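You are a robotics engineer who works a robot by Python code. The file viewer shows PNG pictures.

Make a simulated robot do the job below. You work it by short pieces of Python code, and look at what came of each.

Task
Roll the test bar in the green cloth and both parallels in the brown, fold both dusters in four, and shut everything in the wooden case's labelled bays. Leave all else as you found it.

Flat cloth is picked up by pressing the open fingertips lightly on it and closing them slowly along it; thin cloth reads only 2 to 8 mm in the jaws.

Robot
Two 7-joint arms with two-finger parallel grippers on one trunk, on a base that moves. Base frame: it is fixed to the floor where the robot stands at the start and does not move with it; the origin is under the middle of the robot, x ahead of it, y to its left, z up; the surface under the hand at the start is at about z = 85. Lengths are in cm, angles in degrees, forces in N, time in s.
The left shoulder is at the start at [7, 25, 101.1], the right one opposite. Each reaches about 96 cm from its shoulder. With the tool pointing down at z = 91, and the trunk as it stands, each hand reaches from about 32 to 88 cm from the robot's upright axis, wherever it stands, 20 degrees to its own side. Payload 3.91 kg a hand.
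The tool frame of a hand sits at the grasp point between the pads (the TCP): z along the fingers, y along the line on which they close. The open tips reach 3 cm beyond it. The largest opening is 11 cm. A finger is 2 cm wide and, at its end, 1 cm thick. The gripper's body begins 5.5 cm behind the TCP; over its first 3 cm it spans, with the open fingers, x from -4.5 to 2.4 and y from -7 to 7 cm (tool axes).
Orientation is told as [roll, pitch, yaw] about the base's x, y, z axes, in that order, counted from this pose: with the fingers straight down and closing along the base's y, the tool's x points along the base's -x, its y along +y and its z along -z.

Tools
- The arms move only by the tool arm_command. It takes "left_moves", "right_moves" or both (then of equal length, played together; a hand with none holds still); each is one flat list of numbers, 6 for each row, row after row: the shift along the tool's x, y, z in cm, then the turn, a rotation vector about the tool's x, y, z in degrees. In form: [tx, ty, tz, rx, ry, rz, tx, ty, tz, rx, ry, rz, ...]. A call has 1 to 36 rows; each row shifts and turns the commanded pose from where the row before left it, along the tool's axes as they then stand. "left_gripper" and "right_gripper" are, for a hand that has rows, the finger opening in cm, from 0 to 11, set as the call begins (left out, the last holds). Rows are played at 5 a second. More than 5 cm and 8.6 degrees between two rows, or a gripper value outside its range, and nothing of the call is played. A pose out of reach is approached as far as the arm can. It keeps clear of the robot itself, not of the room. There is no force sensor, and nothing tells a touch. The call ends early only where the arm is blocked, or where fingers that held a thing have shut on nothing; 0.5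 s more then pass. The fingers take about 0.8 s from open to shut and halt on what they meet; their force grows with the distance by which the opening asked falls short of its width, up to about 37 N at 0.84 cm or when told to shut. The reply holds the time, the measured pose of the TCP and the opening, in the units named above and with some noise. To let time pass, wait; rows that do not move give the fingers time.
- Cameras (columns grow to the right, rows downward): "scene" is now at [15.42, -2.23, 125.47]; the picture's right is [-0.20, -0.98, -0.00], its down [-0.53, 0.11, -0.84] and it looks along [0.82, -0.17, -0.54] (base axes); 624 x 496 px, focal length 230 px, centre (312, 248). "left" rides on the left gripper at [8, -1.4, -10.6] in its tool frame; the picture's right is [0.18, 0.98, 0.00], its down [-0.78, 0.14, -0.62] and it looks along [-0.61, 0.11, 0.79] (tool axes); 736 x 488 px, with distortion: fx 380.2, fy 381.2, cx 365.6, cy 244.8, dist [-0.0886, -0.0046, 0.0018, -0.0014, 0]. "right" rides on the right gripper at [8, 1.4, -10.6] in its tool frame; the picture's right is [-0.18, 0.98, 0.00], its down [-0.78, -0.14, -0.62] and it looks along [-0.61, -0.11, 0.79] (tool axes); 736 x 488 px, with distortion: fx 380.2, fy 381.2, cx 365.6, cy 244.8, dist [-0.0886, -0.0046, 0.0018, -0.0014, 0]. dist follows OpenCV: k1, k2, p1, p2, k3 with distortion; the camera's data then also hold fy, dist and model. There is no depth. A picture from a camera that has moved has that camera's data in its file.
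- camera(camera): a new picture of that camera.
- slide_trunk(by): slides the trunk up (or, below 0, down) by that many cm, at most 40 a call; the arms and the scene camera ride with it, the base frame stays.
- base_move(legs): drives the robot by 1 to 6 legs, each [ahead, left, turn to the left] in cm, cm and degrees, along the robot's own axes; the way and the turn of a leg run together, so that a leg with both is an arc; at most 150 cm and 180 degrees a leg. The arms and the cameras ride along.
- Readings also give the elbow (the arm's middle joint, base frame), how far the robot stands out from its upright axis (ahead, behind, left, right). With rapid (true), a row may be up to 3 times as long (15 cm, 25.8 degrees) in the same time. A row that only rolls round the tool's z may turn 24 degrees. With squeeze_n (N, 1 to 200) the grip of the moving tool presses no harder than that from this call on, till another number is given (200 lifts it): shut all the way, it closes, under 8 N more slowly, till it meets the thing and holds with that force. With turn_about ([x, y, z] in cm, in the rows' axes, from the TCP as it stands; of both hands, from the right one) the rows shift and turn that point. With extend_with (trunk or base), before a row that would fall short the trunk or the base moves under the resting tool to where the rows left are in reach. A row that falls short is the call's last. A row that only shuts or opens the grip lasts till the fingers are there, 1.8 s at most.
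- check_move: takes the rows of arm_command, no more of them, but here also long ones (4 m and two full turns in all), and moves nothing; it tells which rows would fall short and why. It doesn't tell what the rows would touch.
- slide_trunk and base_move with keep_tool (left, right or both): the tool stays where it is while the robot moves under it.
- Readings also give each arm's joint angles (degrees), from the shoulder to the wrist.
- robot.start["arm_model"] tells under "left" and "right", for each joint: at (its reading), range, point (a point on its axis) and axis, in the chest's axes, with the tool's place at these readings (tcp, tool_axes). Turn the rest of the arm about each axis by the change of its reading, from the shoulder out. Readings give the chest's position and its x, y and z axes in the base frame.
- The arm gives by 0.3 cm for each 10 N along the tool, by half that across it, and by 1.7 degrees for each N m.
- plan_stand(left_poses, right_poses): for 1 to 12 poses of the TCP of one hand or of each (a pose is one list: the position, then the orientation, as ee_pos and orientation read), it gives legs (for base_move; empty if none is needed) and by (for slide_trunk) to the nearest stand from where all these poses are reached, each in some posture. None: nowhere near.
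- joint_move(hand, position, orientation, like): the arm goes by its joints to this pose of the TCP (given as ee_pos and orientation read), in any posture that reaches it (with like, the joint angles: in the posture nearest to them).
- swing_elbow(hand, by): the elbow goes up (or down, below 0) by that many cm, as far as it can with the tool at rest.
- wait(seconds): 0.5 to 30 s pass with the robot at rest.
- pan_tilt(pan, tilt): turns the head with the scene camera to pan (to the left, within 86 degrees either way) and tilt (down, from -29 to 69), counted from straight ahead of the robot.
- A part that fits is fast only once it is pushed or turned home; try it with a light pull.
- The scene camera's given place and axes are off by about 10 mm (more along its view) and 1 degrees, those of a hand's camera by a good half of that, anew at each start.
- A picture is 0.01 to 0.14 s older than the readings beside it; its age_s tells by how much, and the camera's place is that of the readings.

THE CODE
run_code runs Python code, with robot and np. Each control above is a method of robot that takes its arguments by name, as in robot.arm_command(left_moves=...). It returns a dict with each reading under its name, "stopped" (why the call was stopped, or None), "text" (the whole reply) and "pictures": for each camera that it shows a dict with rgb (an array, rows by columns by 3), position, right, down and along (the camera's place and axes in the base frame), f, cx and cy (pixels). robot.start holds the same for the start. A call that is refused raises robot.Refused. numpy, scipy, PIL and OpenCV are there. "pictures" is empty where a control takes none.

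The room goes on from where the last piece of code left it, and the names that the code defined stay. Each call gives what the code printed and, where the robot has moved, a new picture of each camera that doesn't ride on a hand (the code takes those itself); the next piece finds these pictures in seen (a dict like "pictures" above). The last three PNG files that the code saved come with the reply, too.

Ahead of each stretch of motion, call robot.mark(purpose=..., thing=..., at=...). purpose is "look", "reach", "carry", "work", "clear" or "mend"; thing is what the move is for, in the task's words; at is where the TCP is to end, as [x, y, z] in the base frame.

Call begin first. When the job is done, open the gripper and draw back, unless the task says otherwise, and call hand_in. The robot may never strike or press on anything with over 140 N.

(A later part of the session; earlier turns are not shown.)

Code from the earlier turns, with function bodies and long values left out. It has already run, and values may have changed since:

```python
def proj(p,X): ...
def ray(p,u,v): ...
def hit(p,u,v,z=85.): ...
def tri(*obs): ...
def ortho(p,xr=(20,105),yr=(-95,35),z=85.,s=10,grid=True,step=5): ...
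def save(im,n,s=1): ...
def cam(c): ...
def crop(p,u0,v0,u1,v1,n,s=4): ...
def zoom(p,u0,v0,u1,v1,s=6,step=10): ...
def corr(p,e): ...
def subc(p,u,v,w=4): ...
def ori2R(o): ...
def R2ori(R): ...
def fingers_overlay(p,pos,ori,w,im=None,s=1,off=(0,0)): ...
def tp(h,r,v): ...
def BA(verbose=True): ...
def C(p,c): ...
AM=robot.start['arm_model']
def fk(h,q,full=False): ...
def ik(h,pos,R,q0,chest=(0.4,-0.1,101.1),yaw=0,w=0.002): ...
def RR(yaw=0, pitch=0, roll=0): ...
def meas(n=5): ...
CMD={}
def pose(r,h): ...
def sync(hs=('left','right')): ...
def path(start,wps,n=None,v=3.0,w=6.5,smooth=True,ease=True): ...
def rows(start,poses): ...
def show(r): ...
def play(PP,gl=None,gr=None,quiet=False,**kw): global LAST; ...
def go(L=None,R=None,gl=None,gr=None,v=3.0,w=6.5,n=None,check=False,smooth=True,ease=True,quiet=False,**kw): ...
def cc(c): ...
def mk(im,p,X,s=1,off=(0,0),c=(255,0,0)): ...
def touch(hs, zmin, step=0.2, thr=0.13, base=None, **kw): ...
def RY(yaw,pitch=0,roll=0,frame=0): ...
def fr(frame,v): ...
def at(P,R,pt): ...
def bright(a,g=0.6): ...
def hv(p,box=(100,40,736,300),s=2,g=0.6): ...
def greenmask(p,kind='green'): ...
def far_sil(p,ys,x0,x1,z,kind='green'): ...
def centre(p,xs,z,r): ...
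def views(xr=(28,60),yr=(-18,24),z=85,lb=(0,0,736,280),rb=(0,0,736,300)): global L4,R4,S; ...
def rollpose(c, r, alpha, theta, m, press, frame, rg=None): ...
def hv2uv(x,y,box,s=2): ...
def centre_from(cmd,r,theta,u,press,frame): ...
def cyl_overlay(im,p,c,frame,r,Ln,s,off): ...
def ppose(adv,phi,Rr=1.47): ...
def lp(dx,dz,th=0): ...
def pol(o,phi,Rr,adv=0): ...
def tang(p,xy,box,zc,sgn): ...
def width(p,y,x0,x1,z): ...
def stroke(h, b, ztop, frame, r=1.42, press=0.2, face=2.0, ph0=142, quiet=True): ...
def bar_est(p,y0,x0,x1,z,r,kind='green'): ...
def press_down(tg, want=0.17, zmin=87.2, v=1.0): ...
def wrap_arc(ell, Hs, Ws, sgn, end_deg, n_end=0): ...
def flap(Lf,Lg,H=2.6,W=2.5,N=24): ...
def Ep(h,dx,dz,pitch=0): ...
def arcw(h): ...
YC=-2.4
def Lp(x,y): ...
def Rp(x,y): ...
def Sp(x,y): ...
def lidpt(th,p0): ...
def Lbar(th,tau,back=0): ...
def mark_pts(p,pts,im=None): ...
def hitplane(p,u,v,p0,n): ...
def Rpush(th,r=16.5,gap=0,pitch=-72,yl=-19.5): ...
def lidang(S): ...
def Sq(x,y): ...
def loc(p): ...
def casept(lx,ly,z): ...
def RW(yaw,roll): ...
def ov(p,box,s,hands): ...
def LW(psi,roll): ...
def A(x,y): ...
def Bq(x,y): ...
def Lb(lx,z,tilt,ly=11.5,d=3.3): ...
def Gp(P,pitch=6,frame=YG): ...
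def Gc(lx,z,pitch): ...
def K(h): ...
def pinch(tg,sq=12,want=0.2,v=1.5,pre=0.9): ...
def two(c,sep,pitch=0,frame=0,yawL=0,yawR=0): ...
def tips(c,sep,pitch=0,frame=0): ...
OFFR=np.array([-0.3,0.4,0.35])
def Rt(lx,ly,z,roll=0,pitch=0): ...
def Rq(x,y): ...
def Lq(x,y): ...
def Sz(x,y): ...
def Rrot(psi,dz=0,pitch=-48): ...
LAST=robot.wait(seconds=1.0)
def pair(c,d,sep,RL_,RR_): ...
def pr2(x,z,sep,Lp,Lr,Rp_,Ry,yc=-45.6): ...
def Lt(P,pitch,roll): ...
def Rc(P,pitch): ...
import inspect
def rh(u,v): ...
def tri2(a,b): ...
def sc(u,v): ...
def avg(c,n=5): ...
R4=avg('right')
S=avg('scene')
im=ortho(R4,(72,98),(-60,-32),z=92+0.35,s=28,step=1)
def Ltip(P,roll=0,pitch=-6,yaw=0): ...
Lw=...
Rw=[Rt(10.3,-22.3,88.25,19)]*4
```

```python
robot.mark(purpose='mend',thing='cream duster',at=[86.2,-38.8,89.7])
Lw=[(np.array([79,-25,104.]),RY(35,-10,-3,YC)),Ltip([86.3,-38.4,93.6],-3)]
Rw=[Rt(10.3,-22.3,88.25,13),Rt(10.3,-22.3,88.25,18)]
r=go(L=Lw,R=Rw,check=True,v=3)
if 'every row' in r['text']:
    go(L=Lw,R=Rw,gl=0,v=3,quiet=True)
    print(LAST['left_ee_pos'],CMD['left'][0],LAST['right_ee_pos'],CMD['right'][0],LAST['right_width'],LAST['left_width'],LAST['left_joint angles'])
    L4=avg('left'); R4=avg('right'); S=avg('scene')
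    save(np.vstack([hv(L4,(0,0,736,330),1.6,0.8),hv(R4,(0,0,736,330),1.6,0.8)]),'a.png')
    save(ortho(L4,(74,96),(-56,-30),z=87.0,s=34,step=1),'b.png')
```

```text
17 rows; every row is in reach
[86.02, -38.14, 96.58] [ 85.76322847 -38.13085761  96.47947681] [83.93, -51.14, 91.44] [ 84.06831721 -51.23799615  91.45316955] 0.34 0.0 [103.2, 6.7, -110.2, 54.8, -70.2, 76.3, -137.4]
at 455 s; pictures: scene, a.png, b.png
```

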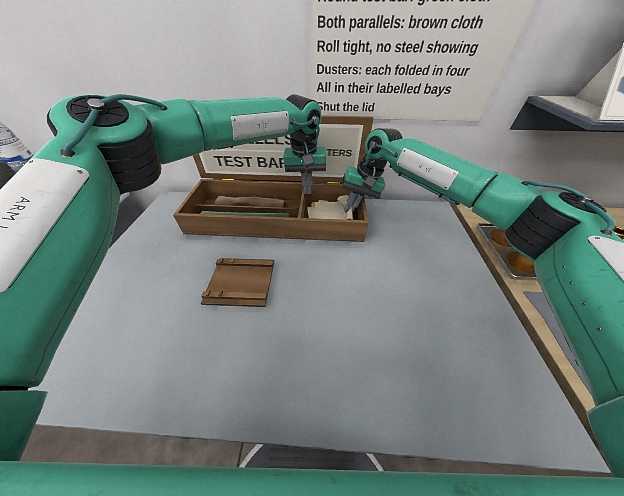

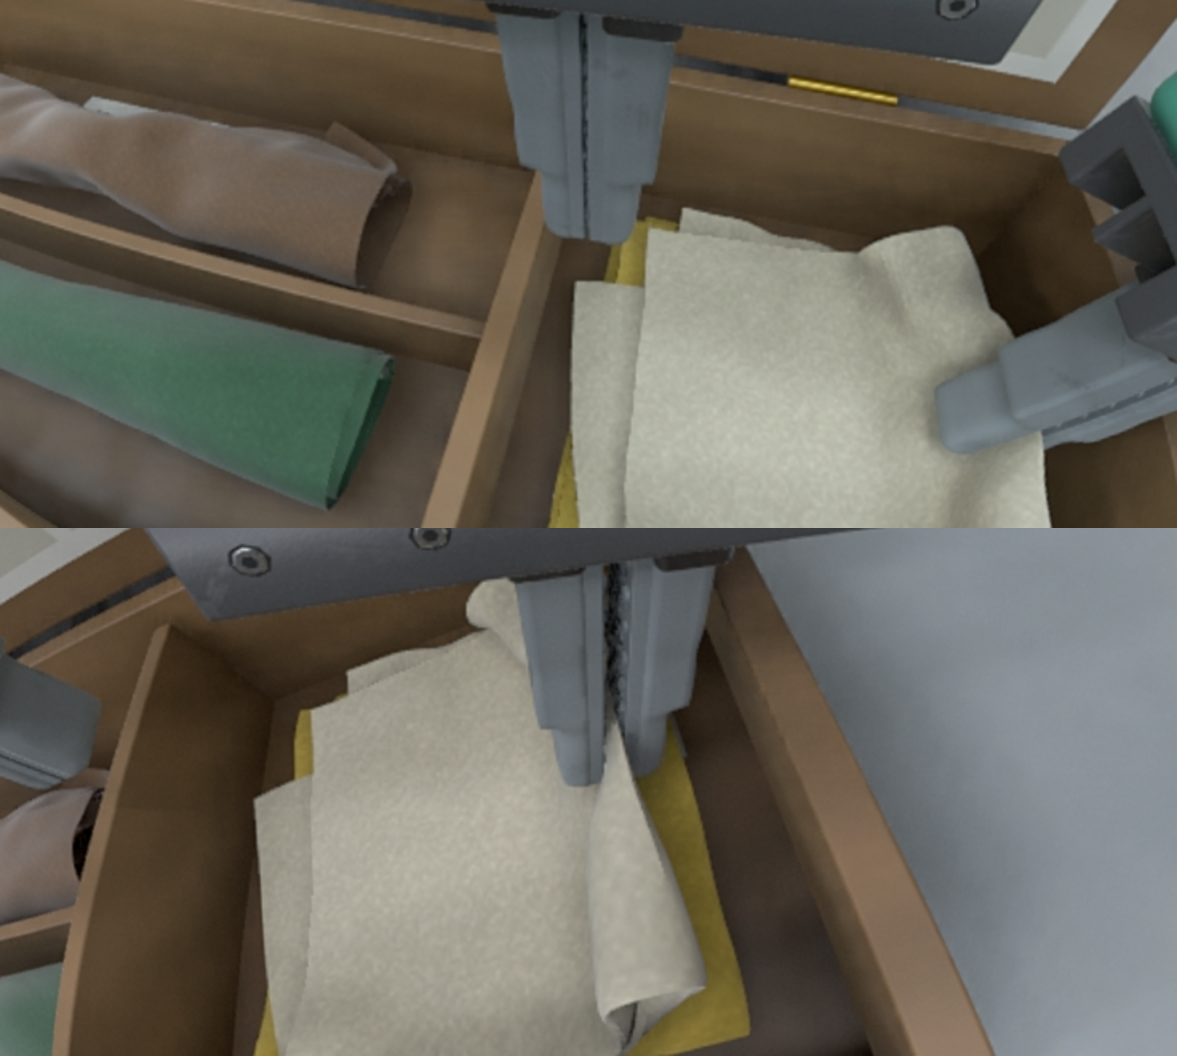

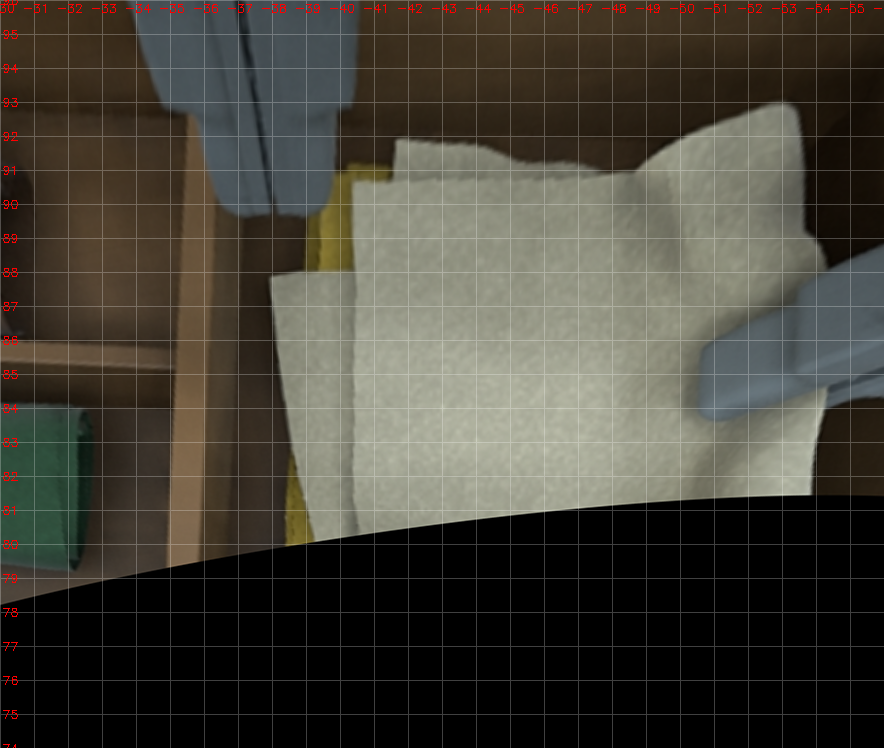

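```python
Lprev=L4
go(L=[Ltip([86.6,-39.0,90],0,-4),Ltip([86.6,-39.0,87.4],0,-4)],v=1.6,quiet=True)
print(LAST['left_ee_pos'],CMD['left'][0])
ex=press_down({'left':Ltip([86.6,-39.0,86.6],0,-4)},want=0.08,zmin=88.95)
print(ex,LAST['left_ee_pos'],CMD['left'][0])
L4=avg('left'); R4=avg('right')
save(np.vstack([hv(L4,(0,0,736,330),1.6,0.8),hv(R4,(0,0,736,330),1.6,0.8)]),'a.png')
```

```text
[86.4, -38.96, 90.32] [ 86.16091414 -38.89123671  90.29269215]
{'left': (np.float64(0.03), 89.55)}
{'left': (np.float64(0.08), 89.42)}
{'left': (np.float64(0.05), 89.21)}
{'left': (np.float64(0.07), 89.05)}
{'left': (np.float64(0.24), 89.04)}
{'left': np.float64(0.1600000000000517)} [86.44, -38.97, 89.04] [ 86.16091414 -38.89123671  88.77269215]
at 458 s; pictures: scene, a.png
```

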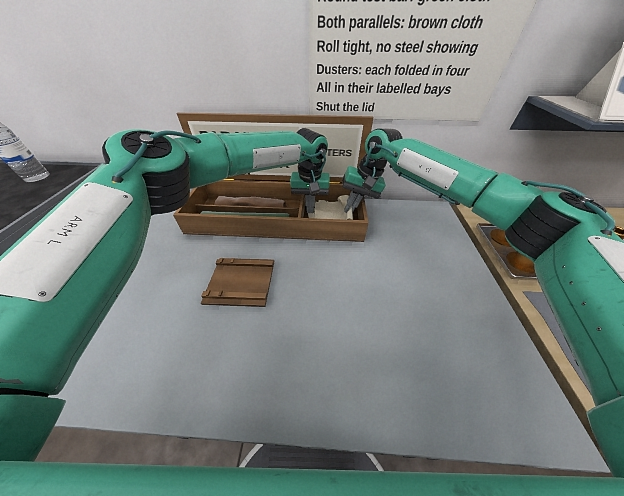

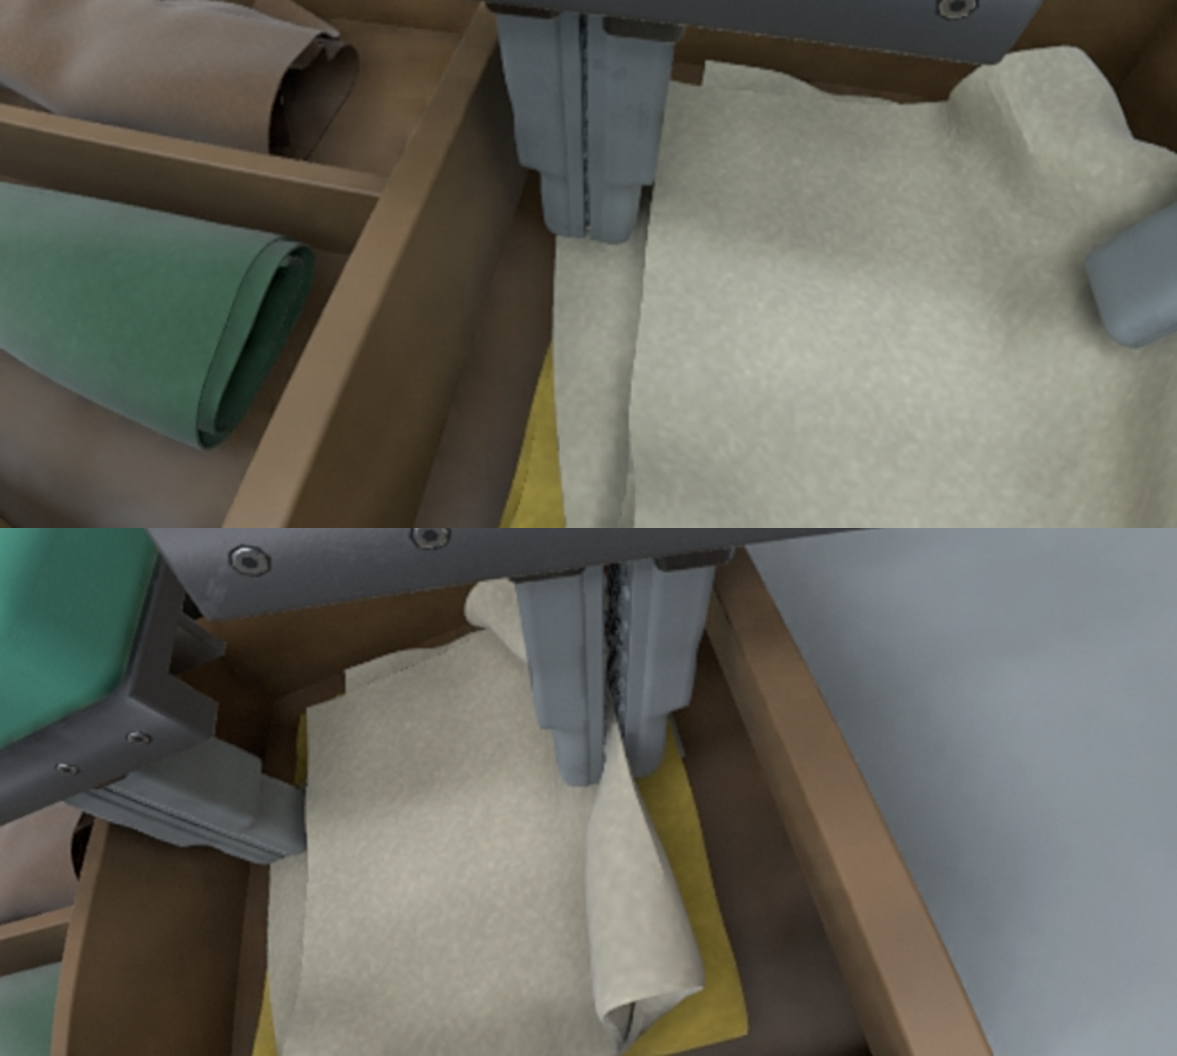

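```python
Lp1=L4
p,Rr=CMD['left']
go(L=[(p+[0.3,-0.2,0.1],Rr),(p+[1.2,-0.9,0.1],Rr)],v=0.35,quiet=True)
print(LAST['left_ee_pos'],CMD['left'][0])
L4=avg('left'); R4=avg('right')
save(np.vstack([hv(L4,(0,0,736,330),1.6,0.8),hv(R4,(0,0,736,330),1.6,0.8)]),'a.png')
save(np.hstack([ortho(q,(80,94),(-48,-35),z=86.6,s=40,step=1) for q in (Lp1,L4)]),'b.png')
```

```text
[87.62, -39.85, 89.03] [ 87.36091414 -39.79123671  88.87269215]
at 460 s; pictures: scene, a.png, b.png
```

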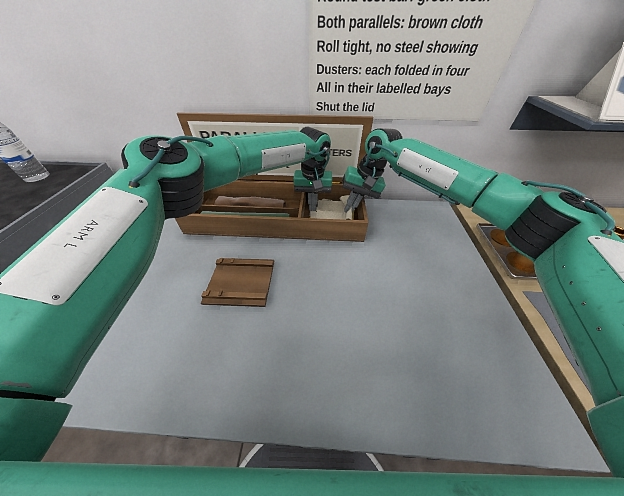

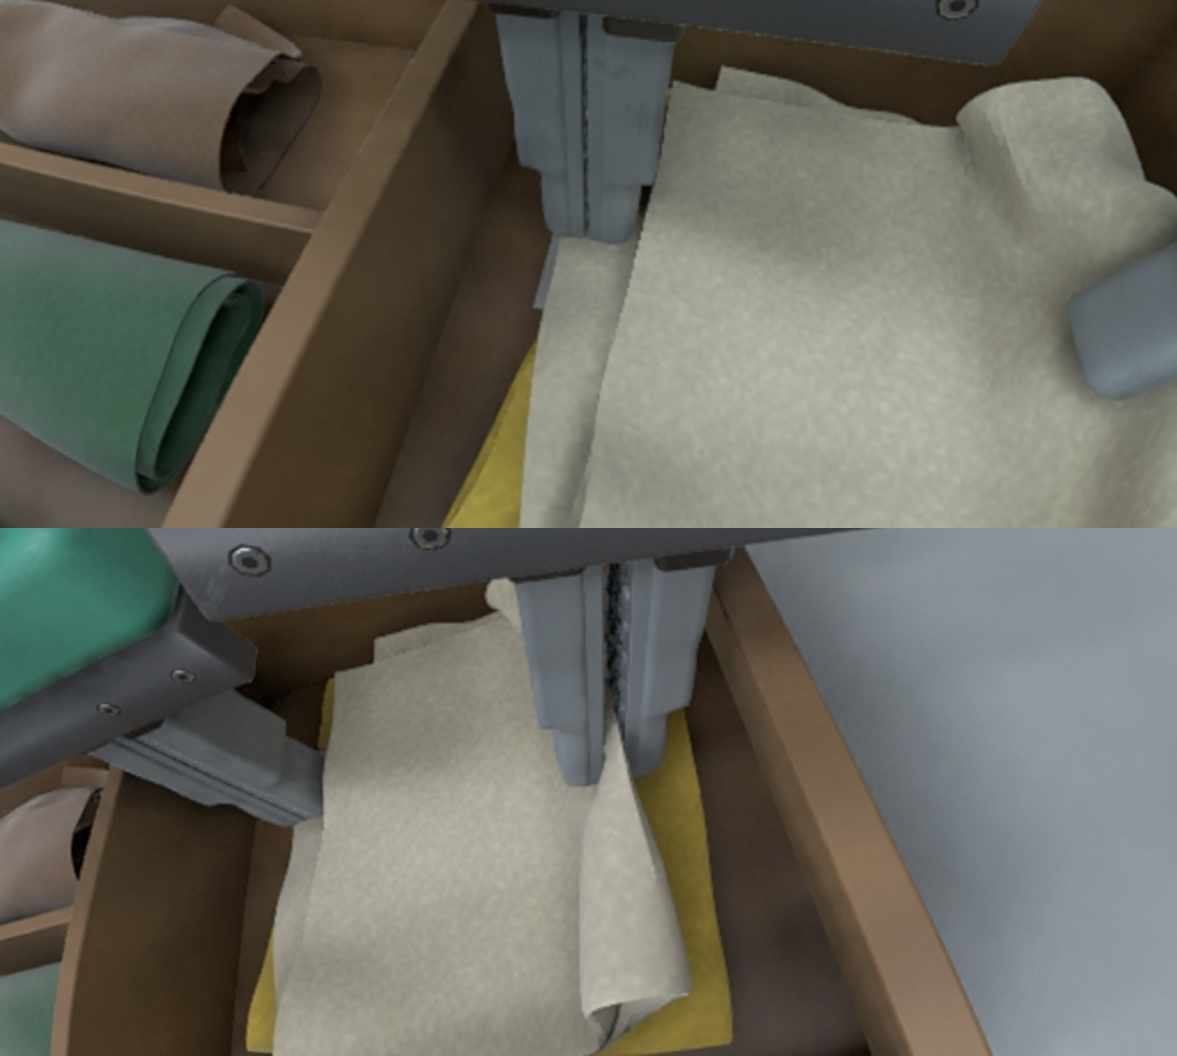

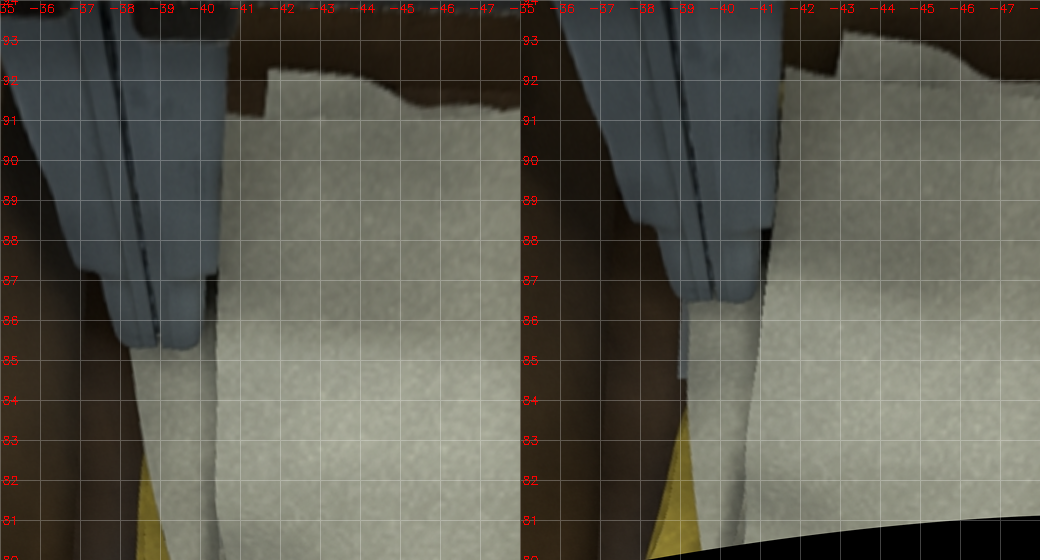

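```python
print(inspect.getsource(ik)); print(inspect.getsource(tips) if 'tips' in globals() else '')
def Rh(P,yaw=-90,pitch=0,roll=0): return at(np.array(P,float),RY(yaw,pitch,roll),[0,0,3])
def Lh(P,roll=-90,fr_=0): return at(np.array(P,float),RY(0,0,roll,fr_),[0,0,3])
p,Rr=CMD['left']
Lw=[(p+[-1.2,0.9,0],Rr),(p+[-1.2,0.9,8],Rr),(np.array([76,-28,101.]),RY(0,-4,-35)),Lh([63,-33,99]),Lh([62.3,-47,98]),Lh([62.3,-47,104.5])]
r=go(L=Lw,check=True)
Rw=[Rt(10.3,-20,93,10),Rt(10,-17.5,99,3),Rt(9.5,-17,106.5,0,-3),Rh([72,-48,107.5],-40),Rh([62,-48,106.5])]
r=go(R=Rw,check=True)
# finger outline of the left hand as the right camera sees it
save(hv(R4,(480,60,736,330),4,0.6),'a.png')
```

```text
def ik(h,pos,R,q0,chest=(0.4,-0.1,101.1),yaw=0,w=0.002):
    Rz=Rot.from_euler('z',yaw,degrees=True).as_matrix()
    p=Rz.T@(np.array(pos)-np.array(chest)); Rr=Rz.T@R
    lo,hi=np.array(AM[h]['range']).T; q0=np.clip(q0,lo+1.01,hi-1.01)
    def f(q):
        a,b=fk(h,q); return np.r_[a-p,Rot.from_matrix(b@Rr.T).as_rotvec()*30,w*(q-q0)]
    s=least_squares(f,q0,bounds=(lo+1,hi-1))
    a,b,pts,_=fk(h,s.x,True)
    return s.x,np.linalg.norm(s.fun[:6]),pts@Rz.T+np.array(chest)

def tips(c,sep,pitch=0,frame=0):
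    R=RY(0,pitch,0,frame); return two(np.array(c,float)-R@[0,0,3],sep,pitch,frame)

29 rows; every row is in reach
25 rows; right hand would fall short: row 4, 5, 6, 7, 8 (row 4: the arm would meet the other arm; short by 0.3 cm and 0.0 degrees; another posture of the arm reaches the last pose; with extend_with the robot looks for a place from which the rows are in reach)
at 460 s; pictures: scene, a.png
```

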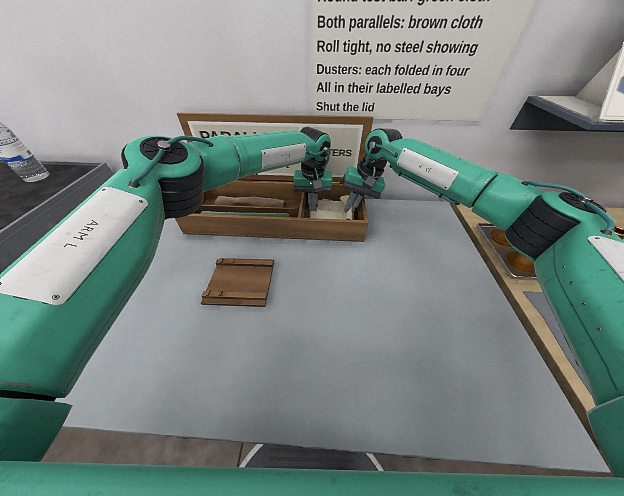

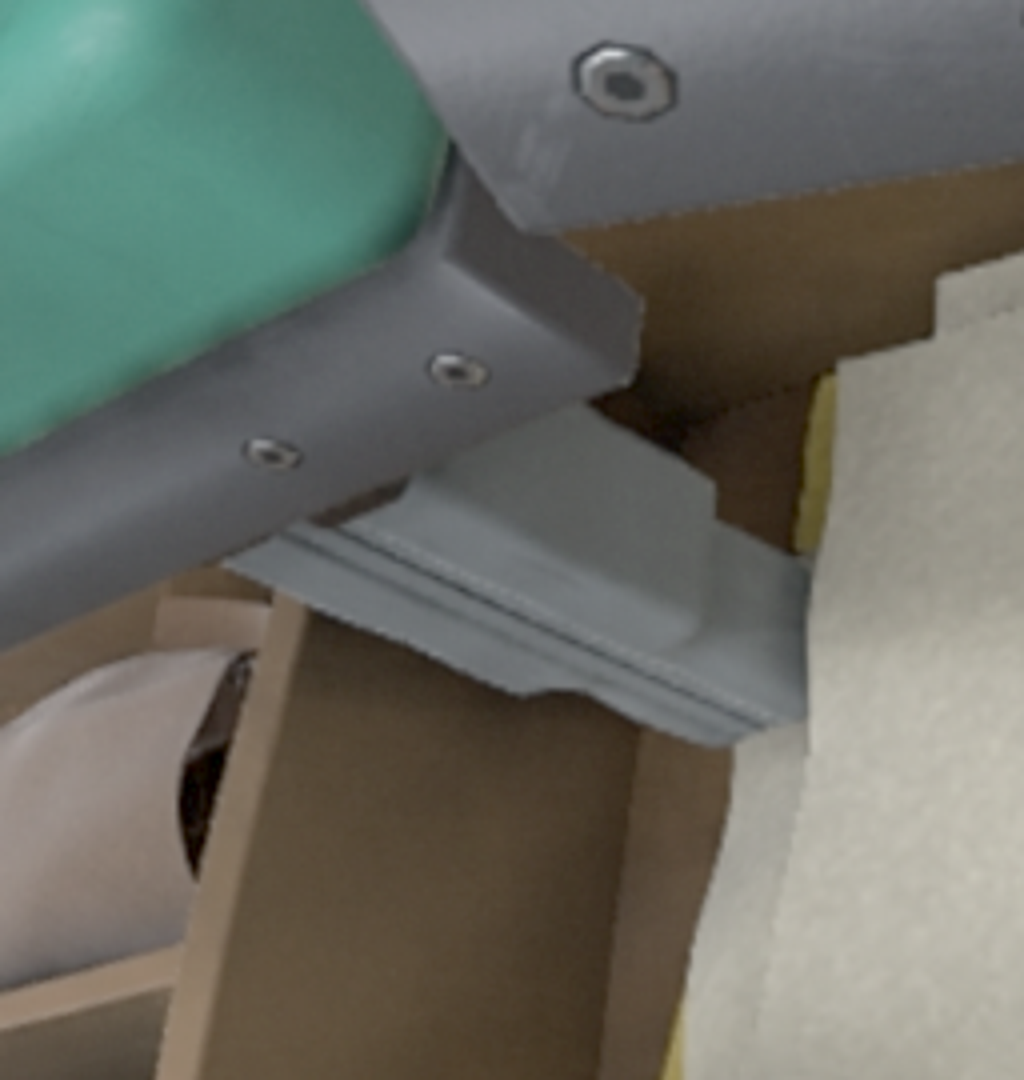

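```python
robot.mark(purpose='mend',thing='cream duster',at=[80,-30,101])
p,Rr=CMD['left']
go(L=[(p+[-1.2,0.9,0],Rr)],v=0.5,quiet=True)
Lw=[(p+[-1.2,0.7,3],Rr),(p+[-1.5,1.0,7.5],Rr),(np.array([80,-30,101.]),RY(0,-4,-22))]
go(L=Lw,v=2.8,quiet=True)
print(LAST['left_ee_pos'],LAST['time'])
R4=avg('right'); L4=avg('left')
save(np.vstack([hv(L4,(0,0,736,330),1.6,0.8),hv(R4,(0,0,736,330),1.6,0.8)]),'a.png')
Rw=[Rt(10.3,-20,93,10),Rt(10,-17.5,99,3),Rt(9.5,-17.5,106.5,0,-3),Rh([72,-48,107.5],-40),Rh([62,-48,106.5])]
Lw=[(np.array([72,-24,101.]),RY(0,-2,-50)),Lh([65,-25,100],-80),Lh([62.5,-28,99])]
r=go(L=Lw,R=Rw,check=True,v=2.4)
```

```text
[80.23, -30.01, 101.07] 463.3
27 rows; every row is in reach
at 463 s; pictures: scene, a.png
```

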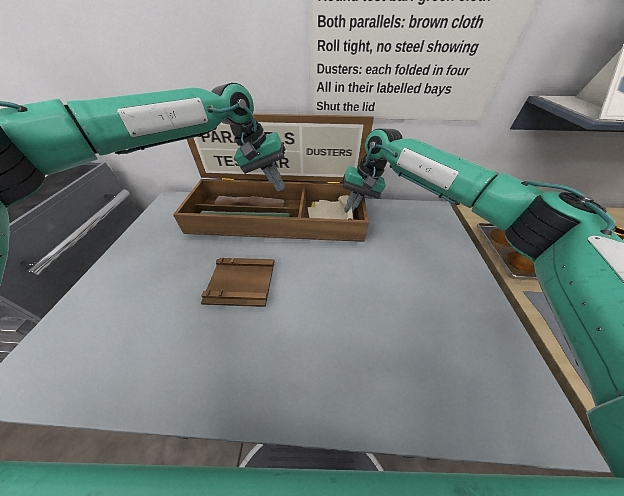

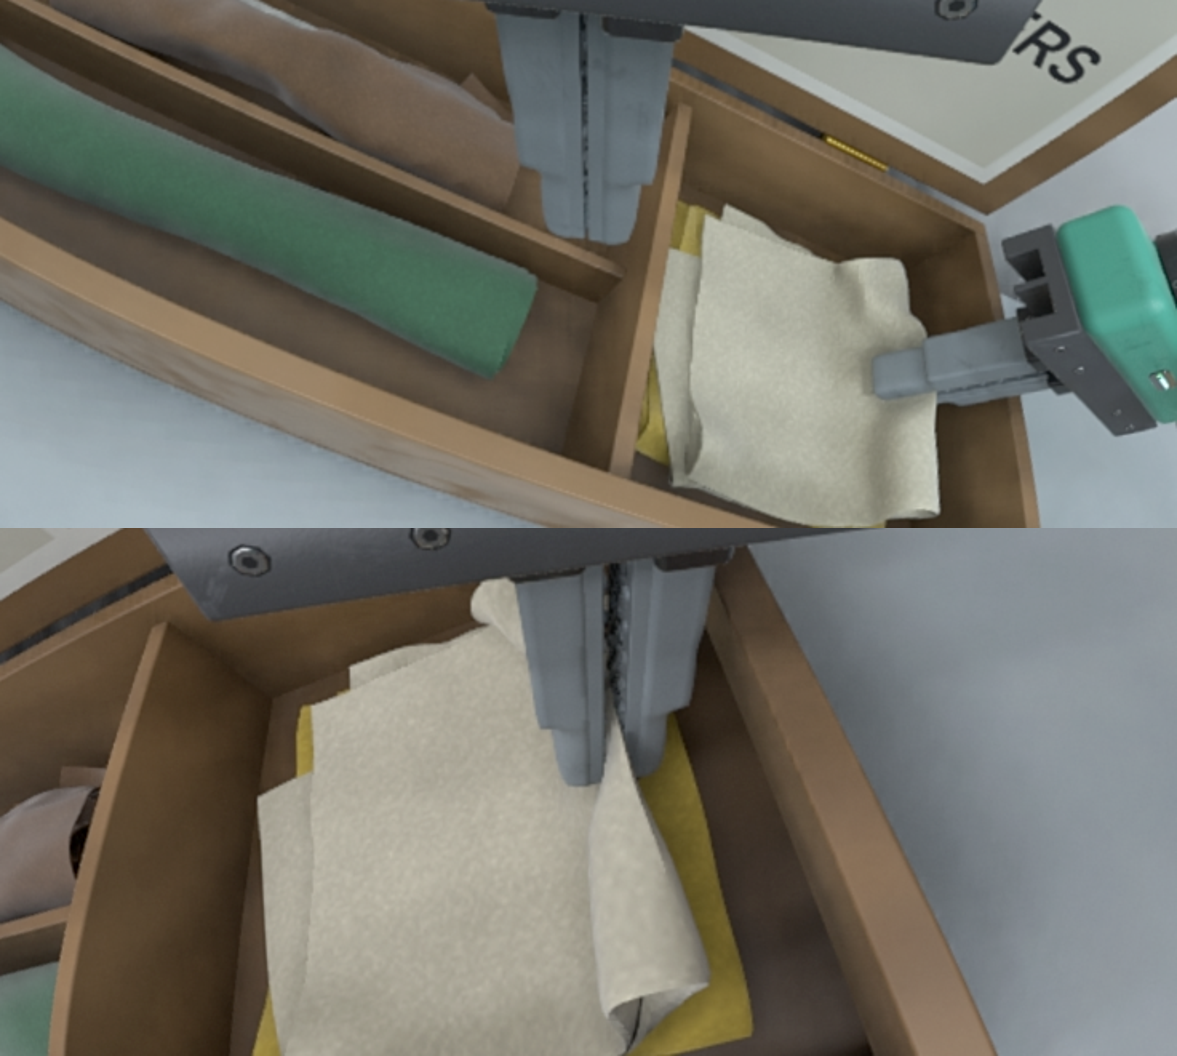

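```python
save(hv(L4,(130,0,360,220),5,0.9),'a.png')
```

```text
at 463 s; pictures: a.png
```

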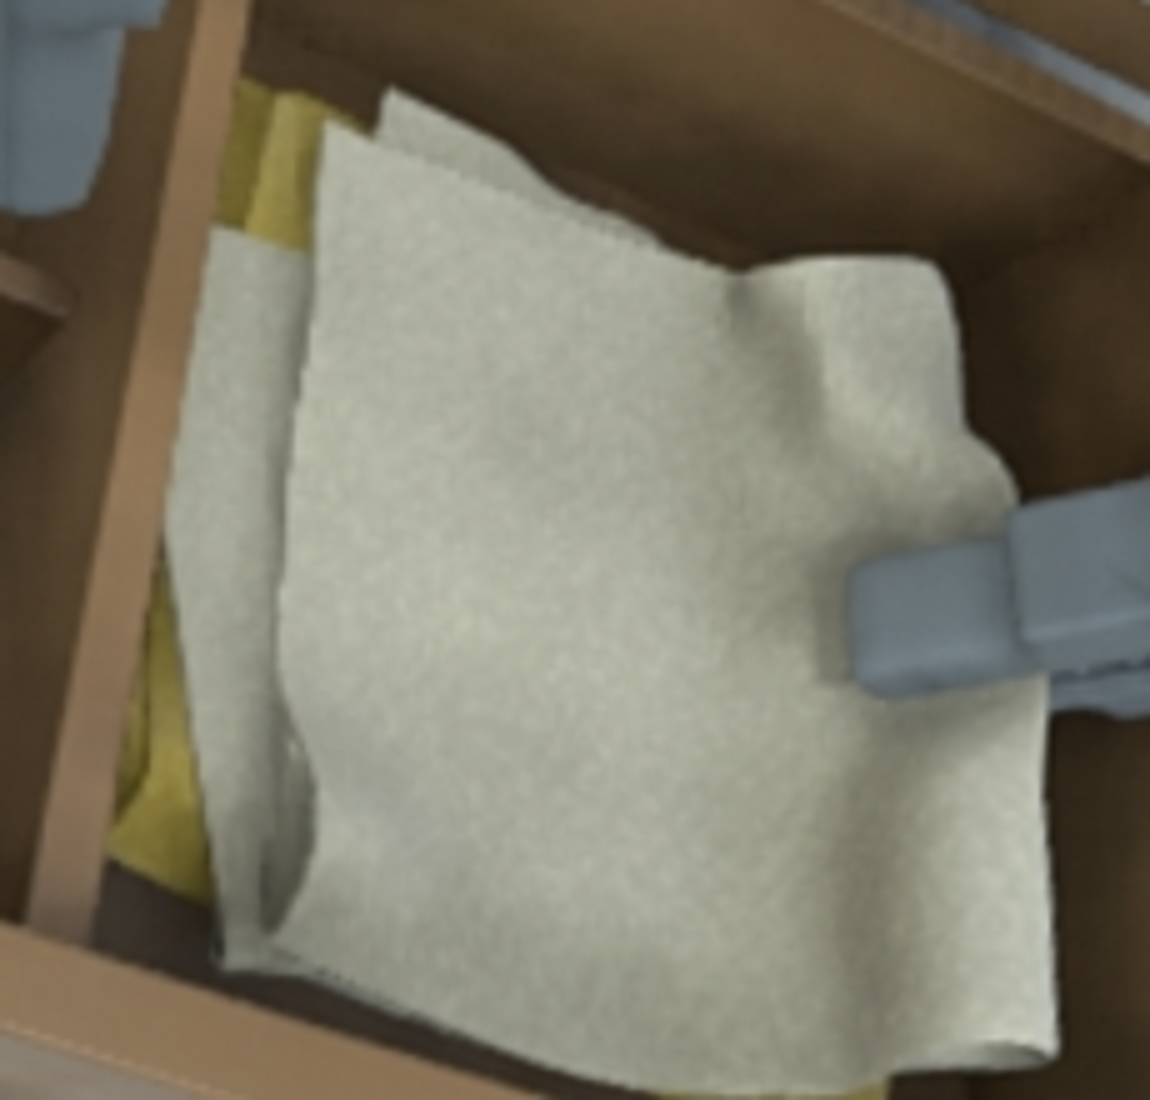

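```python
robot.mark(purpose='mend',thing='cream duster',at=[62,-48,109.5])
Rw=[Rt(10.3,-20,93,10),Rt(10,-17.5,99,3),Rt(9.5,-17.5,106.5,0,-3),Rh([72,-48,107.5],-40),Rh([62,-48,106.5])]
Lw=[(np.array([72,-24,101.]),RY(0,-2,-50)),Lh([65,-27,100],-80),Lh([62.5,-33,99])]
r=go(L=Lw,R=Rw,check=True,v=2.2)
if 'every row' in r['text']:
    go(L=Lw,R=Rw,v=2.2,quiet=True)
    print(LAST['text'][:420])
    L4=avg('left'); R4=avg('right'); S=avg('scene')
    save(np.vstack([hv(L4,(0,0,736,400),1.4,0.8),hv(R4,(0,0,736,400),1.4,0.8)]),'a.png')
    save(S['rgb'][160:290,270:420],'b.png',8)
```

```text
27 rows; every row is in reach
time: 469.7
left_ee_pos: [62.76, -30.07, 99.08]
left_orientation: [-90.0, 0.3, 0.0]
left_width: 0.0
left_joint angles: [47.6, 52.2, -54.1, 110.7, -32.6, 41.9, -167.2]
left_elbow: [36.8, 15.31, 94.7]
right_ee_pos: [61.86, -47.84, 109.52]
right_orientation: [-0.1, 0.2, -89.8]
right_width: 0.34
right_joint angles: [111.0, 29.1, -89.4, 103.5, -69.6, 95.9, -14.7]
right_elbow: [50.39, -83.1, 124.1]
left joints allow a turn
at 470 s; pictures: scene, a.png, b.png
```

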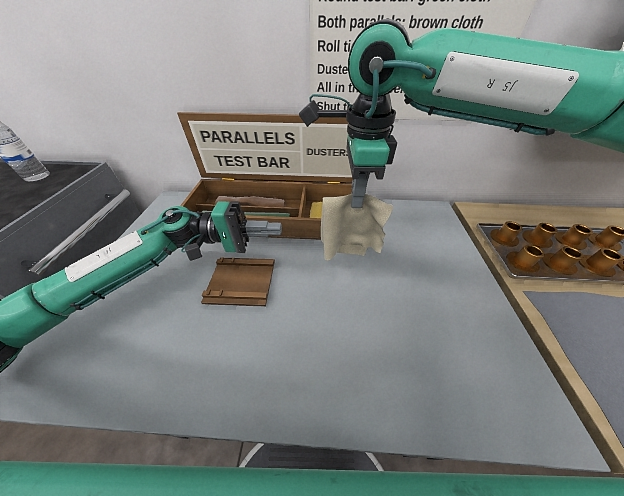

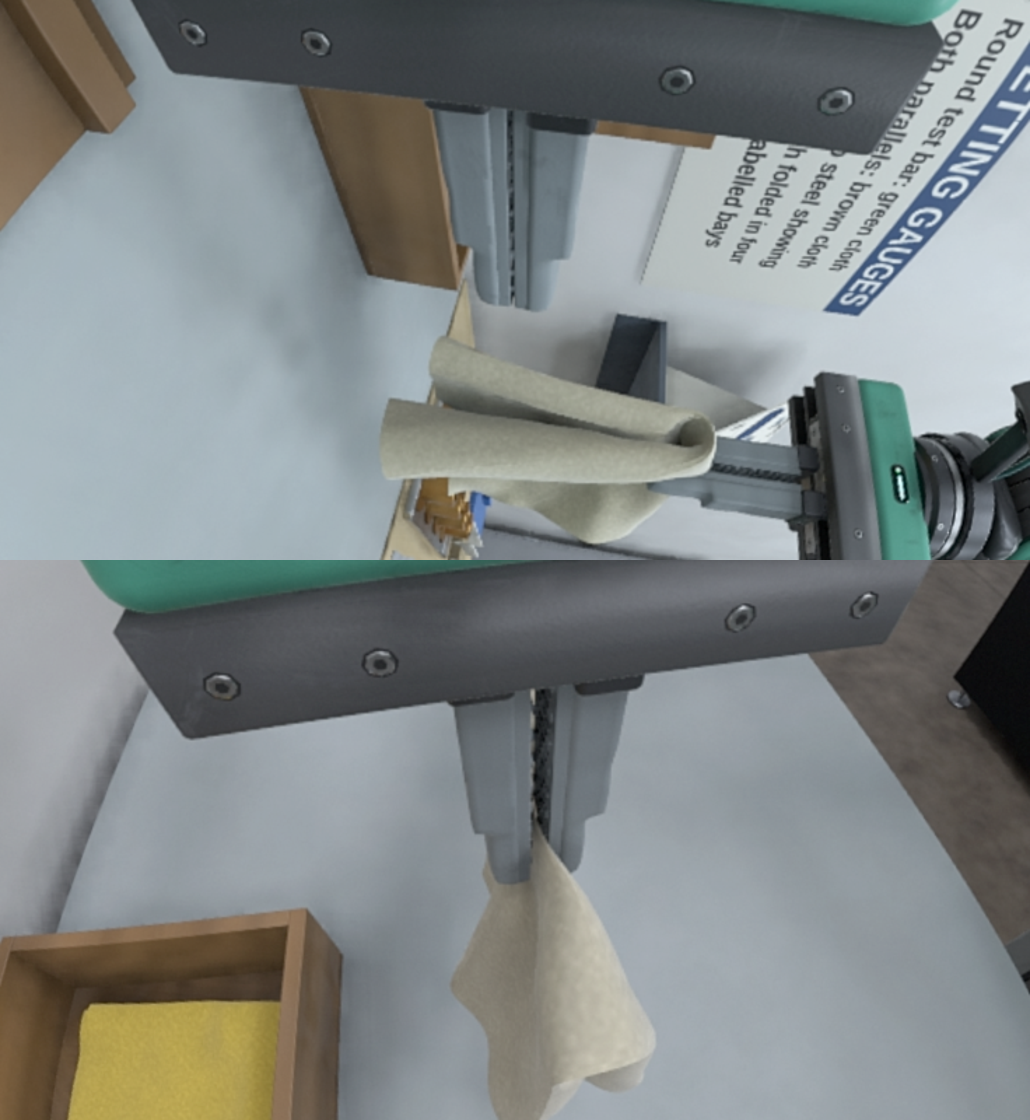

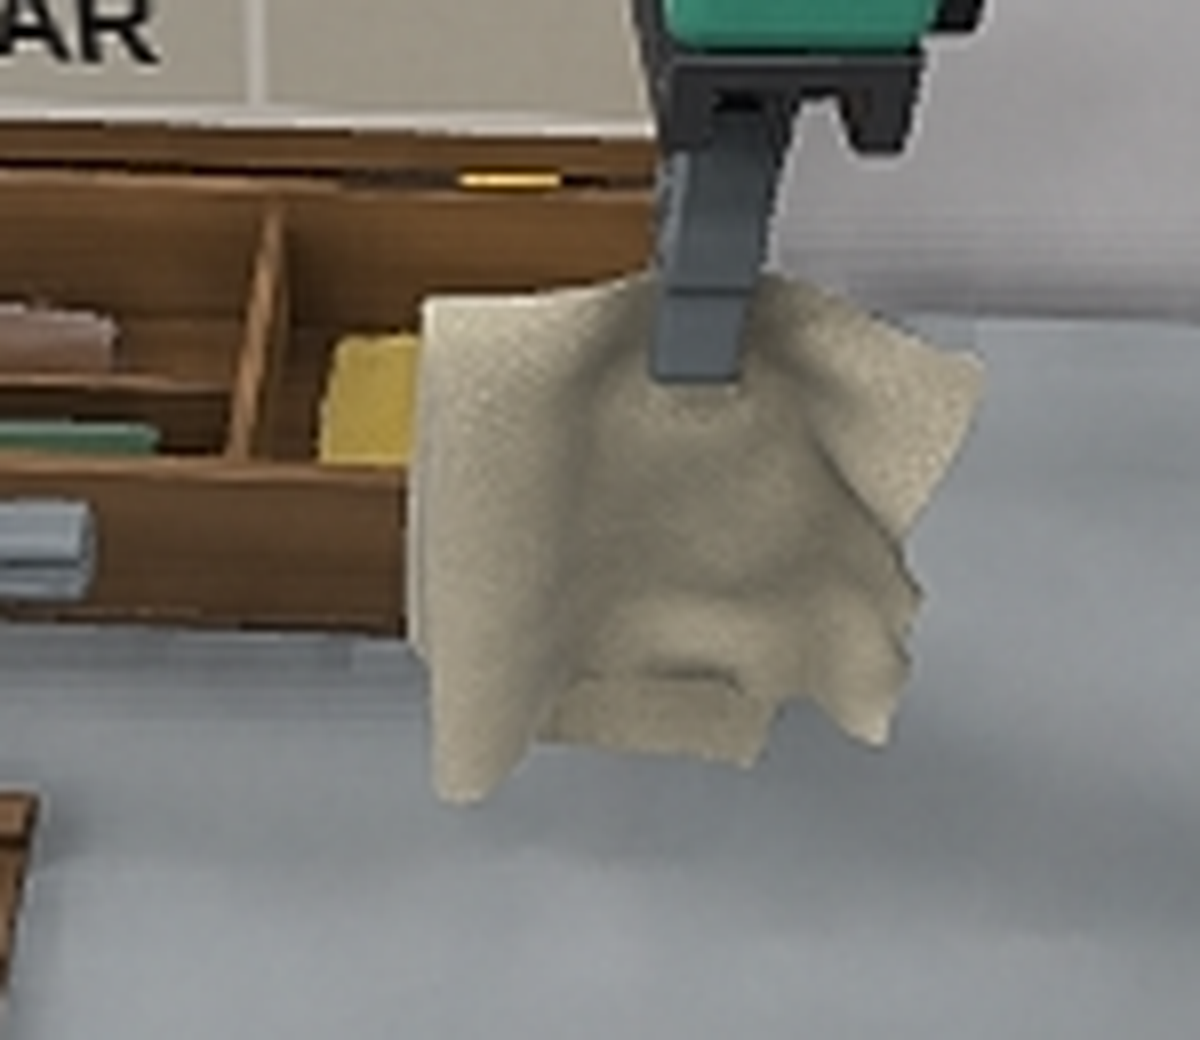

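```python
def sc(u,v): return (270+u/8,160+v/8)
def lh(u,v): return (736-u/1.4,400-v/1.4)
def rh(u,v): return (736-u/1.4,400-(v-560)/1.4)
print('near tube bottom',tri((S,*sc(460,800)),(L4,*lh(383,440))))
print('ridge end',tri((S,*sc(428,302)),(L4,*lh(712,452))), tri((R4,*rh(650,1060)),(L4,*lh(712,460))))
print('R tip (near finger, left lower corner)',tri((S,*sc(655,380)),(L4,*lh(650,482))))
print('LR corner',tri((S,*sc(750,765)),(L4,*lh(449,492))))
for nm,u,v in (('gap bottom',437,400),('gap',500,408),('gap',560,420),('gap',620,435),('gap top',675,443),('far tube b',435,365),('near tube b',385,440),('far tube outer',445,338),('near outer',385,476),('near inner',388,402)):
    print(nm,[np.round(hitplane(L4,*lh(u,v),[0,y,0],[0,1,0]),1) for y in (-42,-43)])
for nm,u,v in (('ridge end',428,300),('tip L',655,380),('tip R',740,382),('ridge far',985,365),('UR',885,745),('LR',750,765),('left fingertip',92,560)):
    print(nm,np.round(hitplane(S,*sc(u,v),[61.5,0,0],[1,0,0]),1))
a=np.rot90(bright(L4['rgb'][0:230,170:500],0.8),-1); save(a,'a.png',3.5)
print(AM['left']['range'])
```

```text
near tube bottom (array([ 59.41, -43.45,  93.35]), array([0.39, 0.39]))
ridge end (array([ 61.53, -42.13, 107.65]), array([0.29, 0.29])) (array([ 60.71, -41.62, 107.27]), array([0.16, 0.16]))
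R tip (near finger, left lower corner) (array([ 61.08, -47.53, 106.03]), array([0.11, 0.11]))
LR corner (array([ 59.03, -51.21,  95.49]), array([0.45, 0.45]))
gap bottom [array([ 61.5, -42. ,  95.8]), array([ 61.8, -43. ,  95.6])]
gap [array([ 61.6, -42. ,  98.5]), array([ 61.9, -43. ,  98.4])]
gap [array([ 61.6, -42. , 101.1]), array([ 61.9, -43. , 101.1])]
gap [array([ 61.4, -42. , 103.6]), array([ 61.7, -43. , 103.7])]
gap top [array([ 61.4, -42. , 105.8]), array([ 61.7, -43. , 106.1])]
far tube b [array([ 63. , -42. ,  95.3]), array([ 63.3, -43. ,  95. ])]
near tube b [array([ 59.4, -42. ,  94.1]), array([ 59.6, -43. ,  93.8])]
far tube outer [array([ 64.3, -42. ,  95.4]), array([ 64.7, -43. ,  95.1])]
near outer [array([ 58.1, -42. ,  94.6]), array([ 58.2, -43. ,  94.3])]
near inner [array([ 61. , -42. ,  93.7]), array([ 61.2, -43. ,  93.4])]
ridge end [ 61.5 -42.  108. ]
tip L [ 61.5 -47.6 105.9]
tip R [ 61.5 -49.6 105.8]
ridge far [ 61.5 -55.4 106.4]
UR [ 61.5 -55.9  93.1]
LR [ 61.5 -52.1  92.1]
left fingertip [ 61.5 -33.4  99.8]
[[-66.0, 170.0], [-23.0, 147.0], [-147.0, 147.0], [2.0, 144.0], [-164.0, 164.0], [-115.0, 115.0], [-172.0, 172.0]]
at 470 s; pictures: a.png
```

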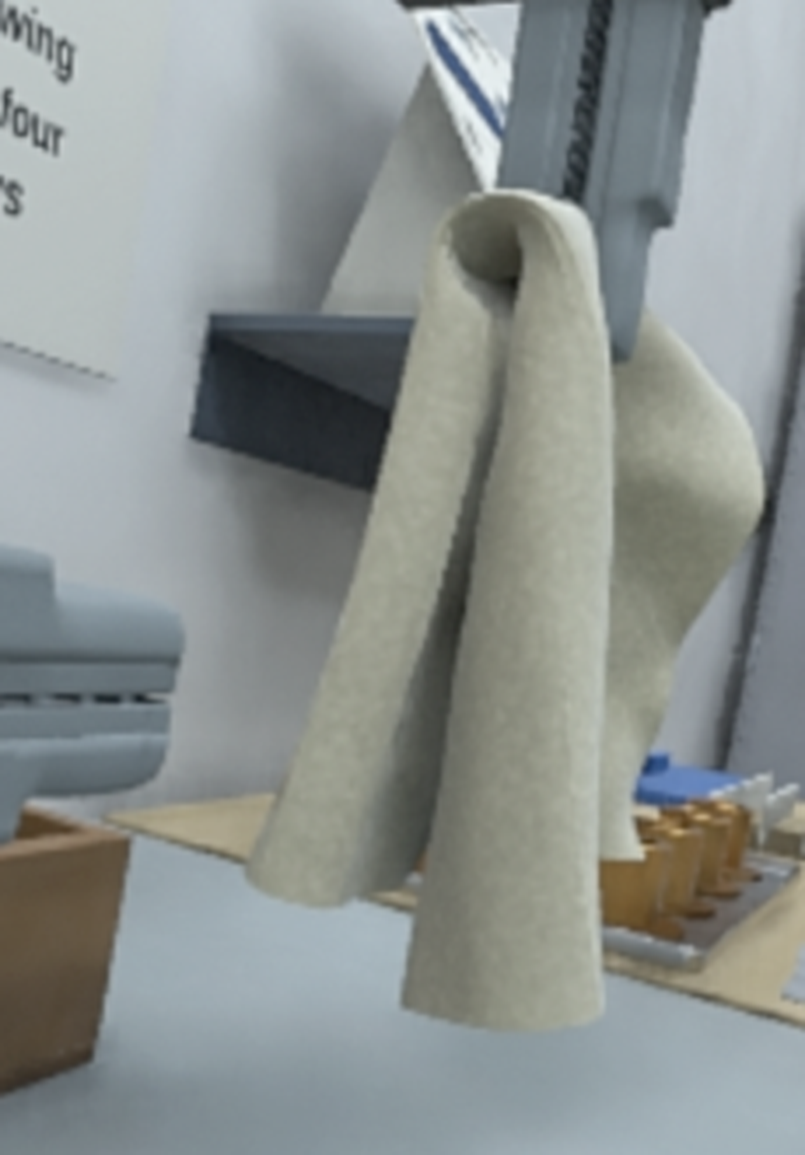

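```python
DL=np.array([0.26,-0.07,0.08])
def Lh(P,roll=-90,fr_=0): return at(np.array(P,float)-DL,RY(0,0,roll,fr_),[0,0,3])
Lw=[Lh([62.4,-40.3,97.9])]; Rw=[Rh([62,-48,110.5])]
r=go(L=Lw,R=Rw,check=True,v=2.0)
if 'every row' in r['text']:
    go(L=Lw,R=Rw,v=2.0,quiet=True)
    Lw=[Lh([62.4,-43.7,97.9]),Lh([61.2,-44.3,98.5]),Lh([61.2,-45,100.5])]
    r=go(L=Lw,check=True,v=0.9)
    if 'every row' in r['text']: go(L=Lw,v=0.9,quiet=True)
    print(LAST['text'][:420])
    L4=avg('left'); R4=avg('right'); S=avg('scene')
    save(np.rot90(bright(L4['rgb'][0:330,60:560],0.8),-1),'a.png',2.4)
    save(S['rgb'][145:275,270:420],'b.png',8)
```

```text
5 rows; every row is in reach
t=472.0 stopped=stopped in row 5 (left hand): the arm was blocked; the commanded pose is now the measured one
 L [62.81, -34.3, 98.43] [-89.3, -0.5, 0.7] w=0.0 dev=[0.67 2.93 0.61] [ 0.7 -0.5  0.7] q=[47, 46, -54, 111, -41, 38, -162] el=[39, 13, 93]
 R [61.78, -47.72, 112.47] [0.0, 0.2, -89.7] w=0.34 dev=[-0.22  0.28 -1.03] [0.2 0.  0.3] q=[113, 29, -88, 101, -68, 98, -15] el=[50, -83, 125] chest [10.3, -40.19, 111.13] ["left joints allow a turn about the tool's z of: [30.0, -360.0]", "right joints allow a turn about the tool's z of: [220.0, -160.0]", 'stopped in row 5 (left hand): the arm was blocked; the commanded pose is now the measured one']
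Traceback (most recent call last):
  File "code172", line 6, in <module>
    go(L=Lw,R=Rw,v=2.0,quiet=True)
    ~~^^^^^^^^^^^^^^^^^^^^^^^^^^^^
  File "code11", line 55, in go
    return play(PP,gl,gr,quiet,**kw)
  File "code11", line 43, in play
    if r['stopped']: show(r); raise RuntimeError('stopped: '+str(r['stopped']))
                              ^^^^^^^^^^^^^^^^^^^^^^^^^^^^^^^^^^^^^^^^^^^^^^^^^
RuntimeError: stopped: stopped in row 5 (left hand): the arm was blocked; the commanded pose is now the measured one
at 472 s; pictures: scene
```

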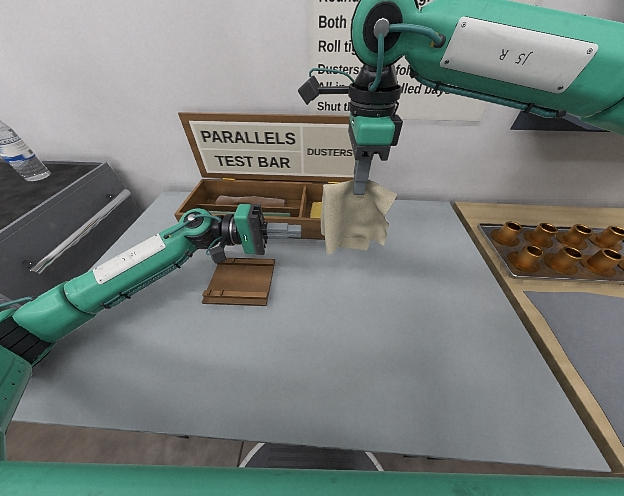

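```python
sync()
robot.mark(purpose='mend',thing='cream duster',at=[62.8,-34.3,98.4])
r=robot.swing_elbow(hand='left',by=16); LAST=r; sync()
print(r['text'][:900])
L4=avg('left'); S=avg('scene')
save(np.rot90(bright(L4['rgb'][0:330,60:560],0.8),-1),'a.png',2.4)
save(S['rgb'],'b.png',2)
```

```text
time: 473.1
left_ee_pos: [62.83, -34.24, 98.38]
left_orientation: [-89.3, -0.3, 0.8]
left_width: 0.0
left_joint angles: [55.4, 49.6, -65.2, 111.1, -29.9, 34.0, -170.6]
left_elbow: [39.82, 14.1, 96.3]
left hand out of reach, approached as far as the arm can: row 1
right_ee_pos: [61.83, -47.76, 112.36]
right_orientation: [-0.1, 0.2, -89.7]
right_width: 0.34
right_joint angles: [113.0, 28.7, -87.8, 101.5, -67.5, 98.4, -15.4]
right_elbow: [50.11, -82.6, 125.29]
trunk travel left (down, up): [-54.7, 39.3]
robot x, y, heading: [9.66, -39.91, 0.2]
stands out: [58.0, 29.0, 63.0, 49.0]
chest position: [10.35, -40.16, 111.1]
chest axes: [[1.0, 0.001, -0.0039], [-0.001, 1.0, -0.0005], [0.0039, 0.0005, 1.0]]
head pan, tilt: [0.1, 46.0]
at 474 s; pictures: scene, a.png, b.png
```

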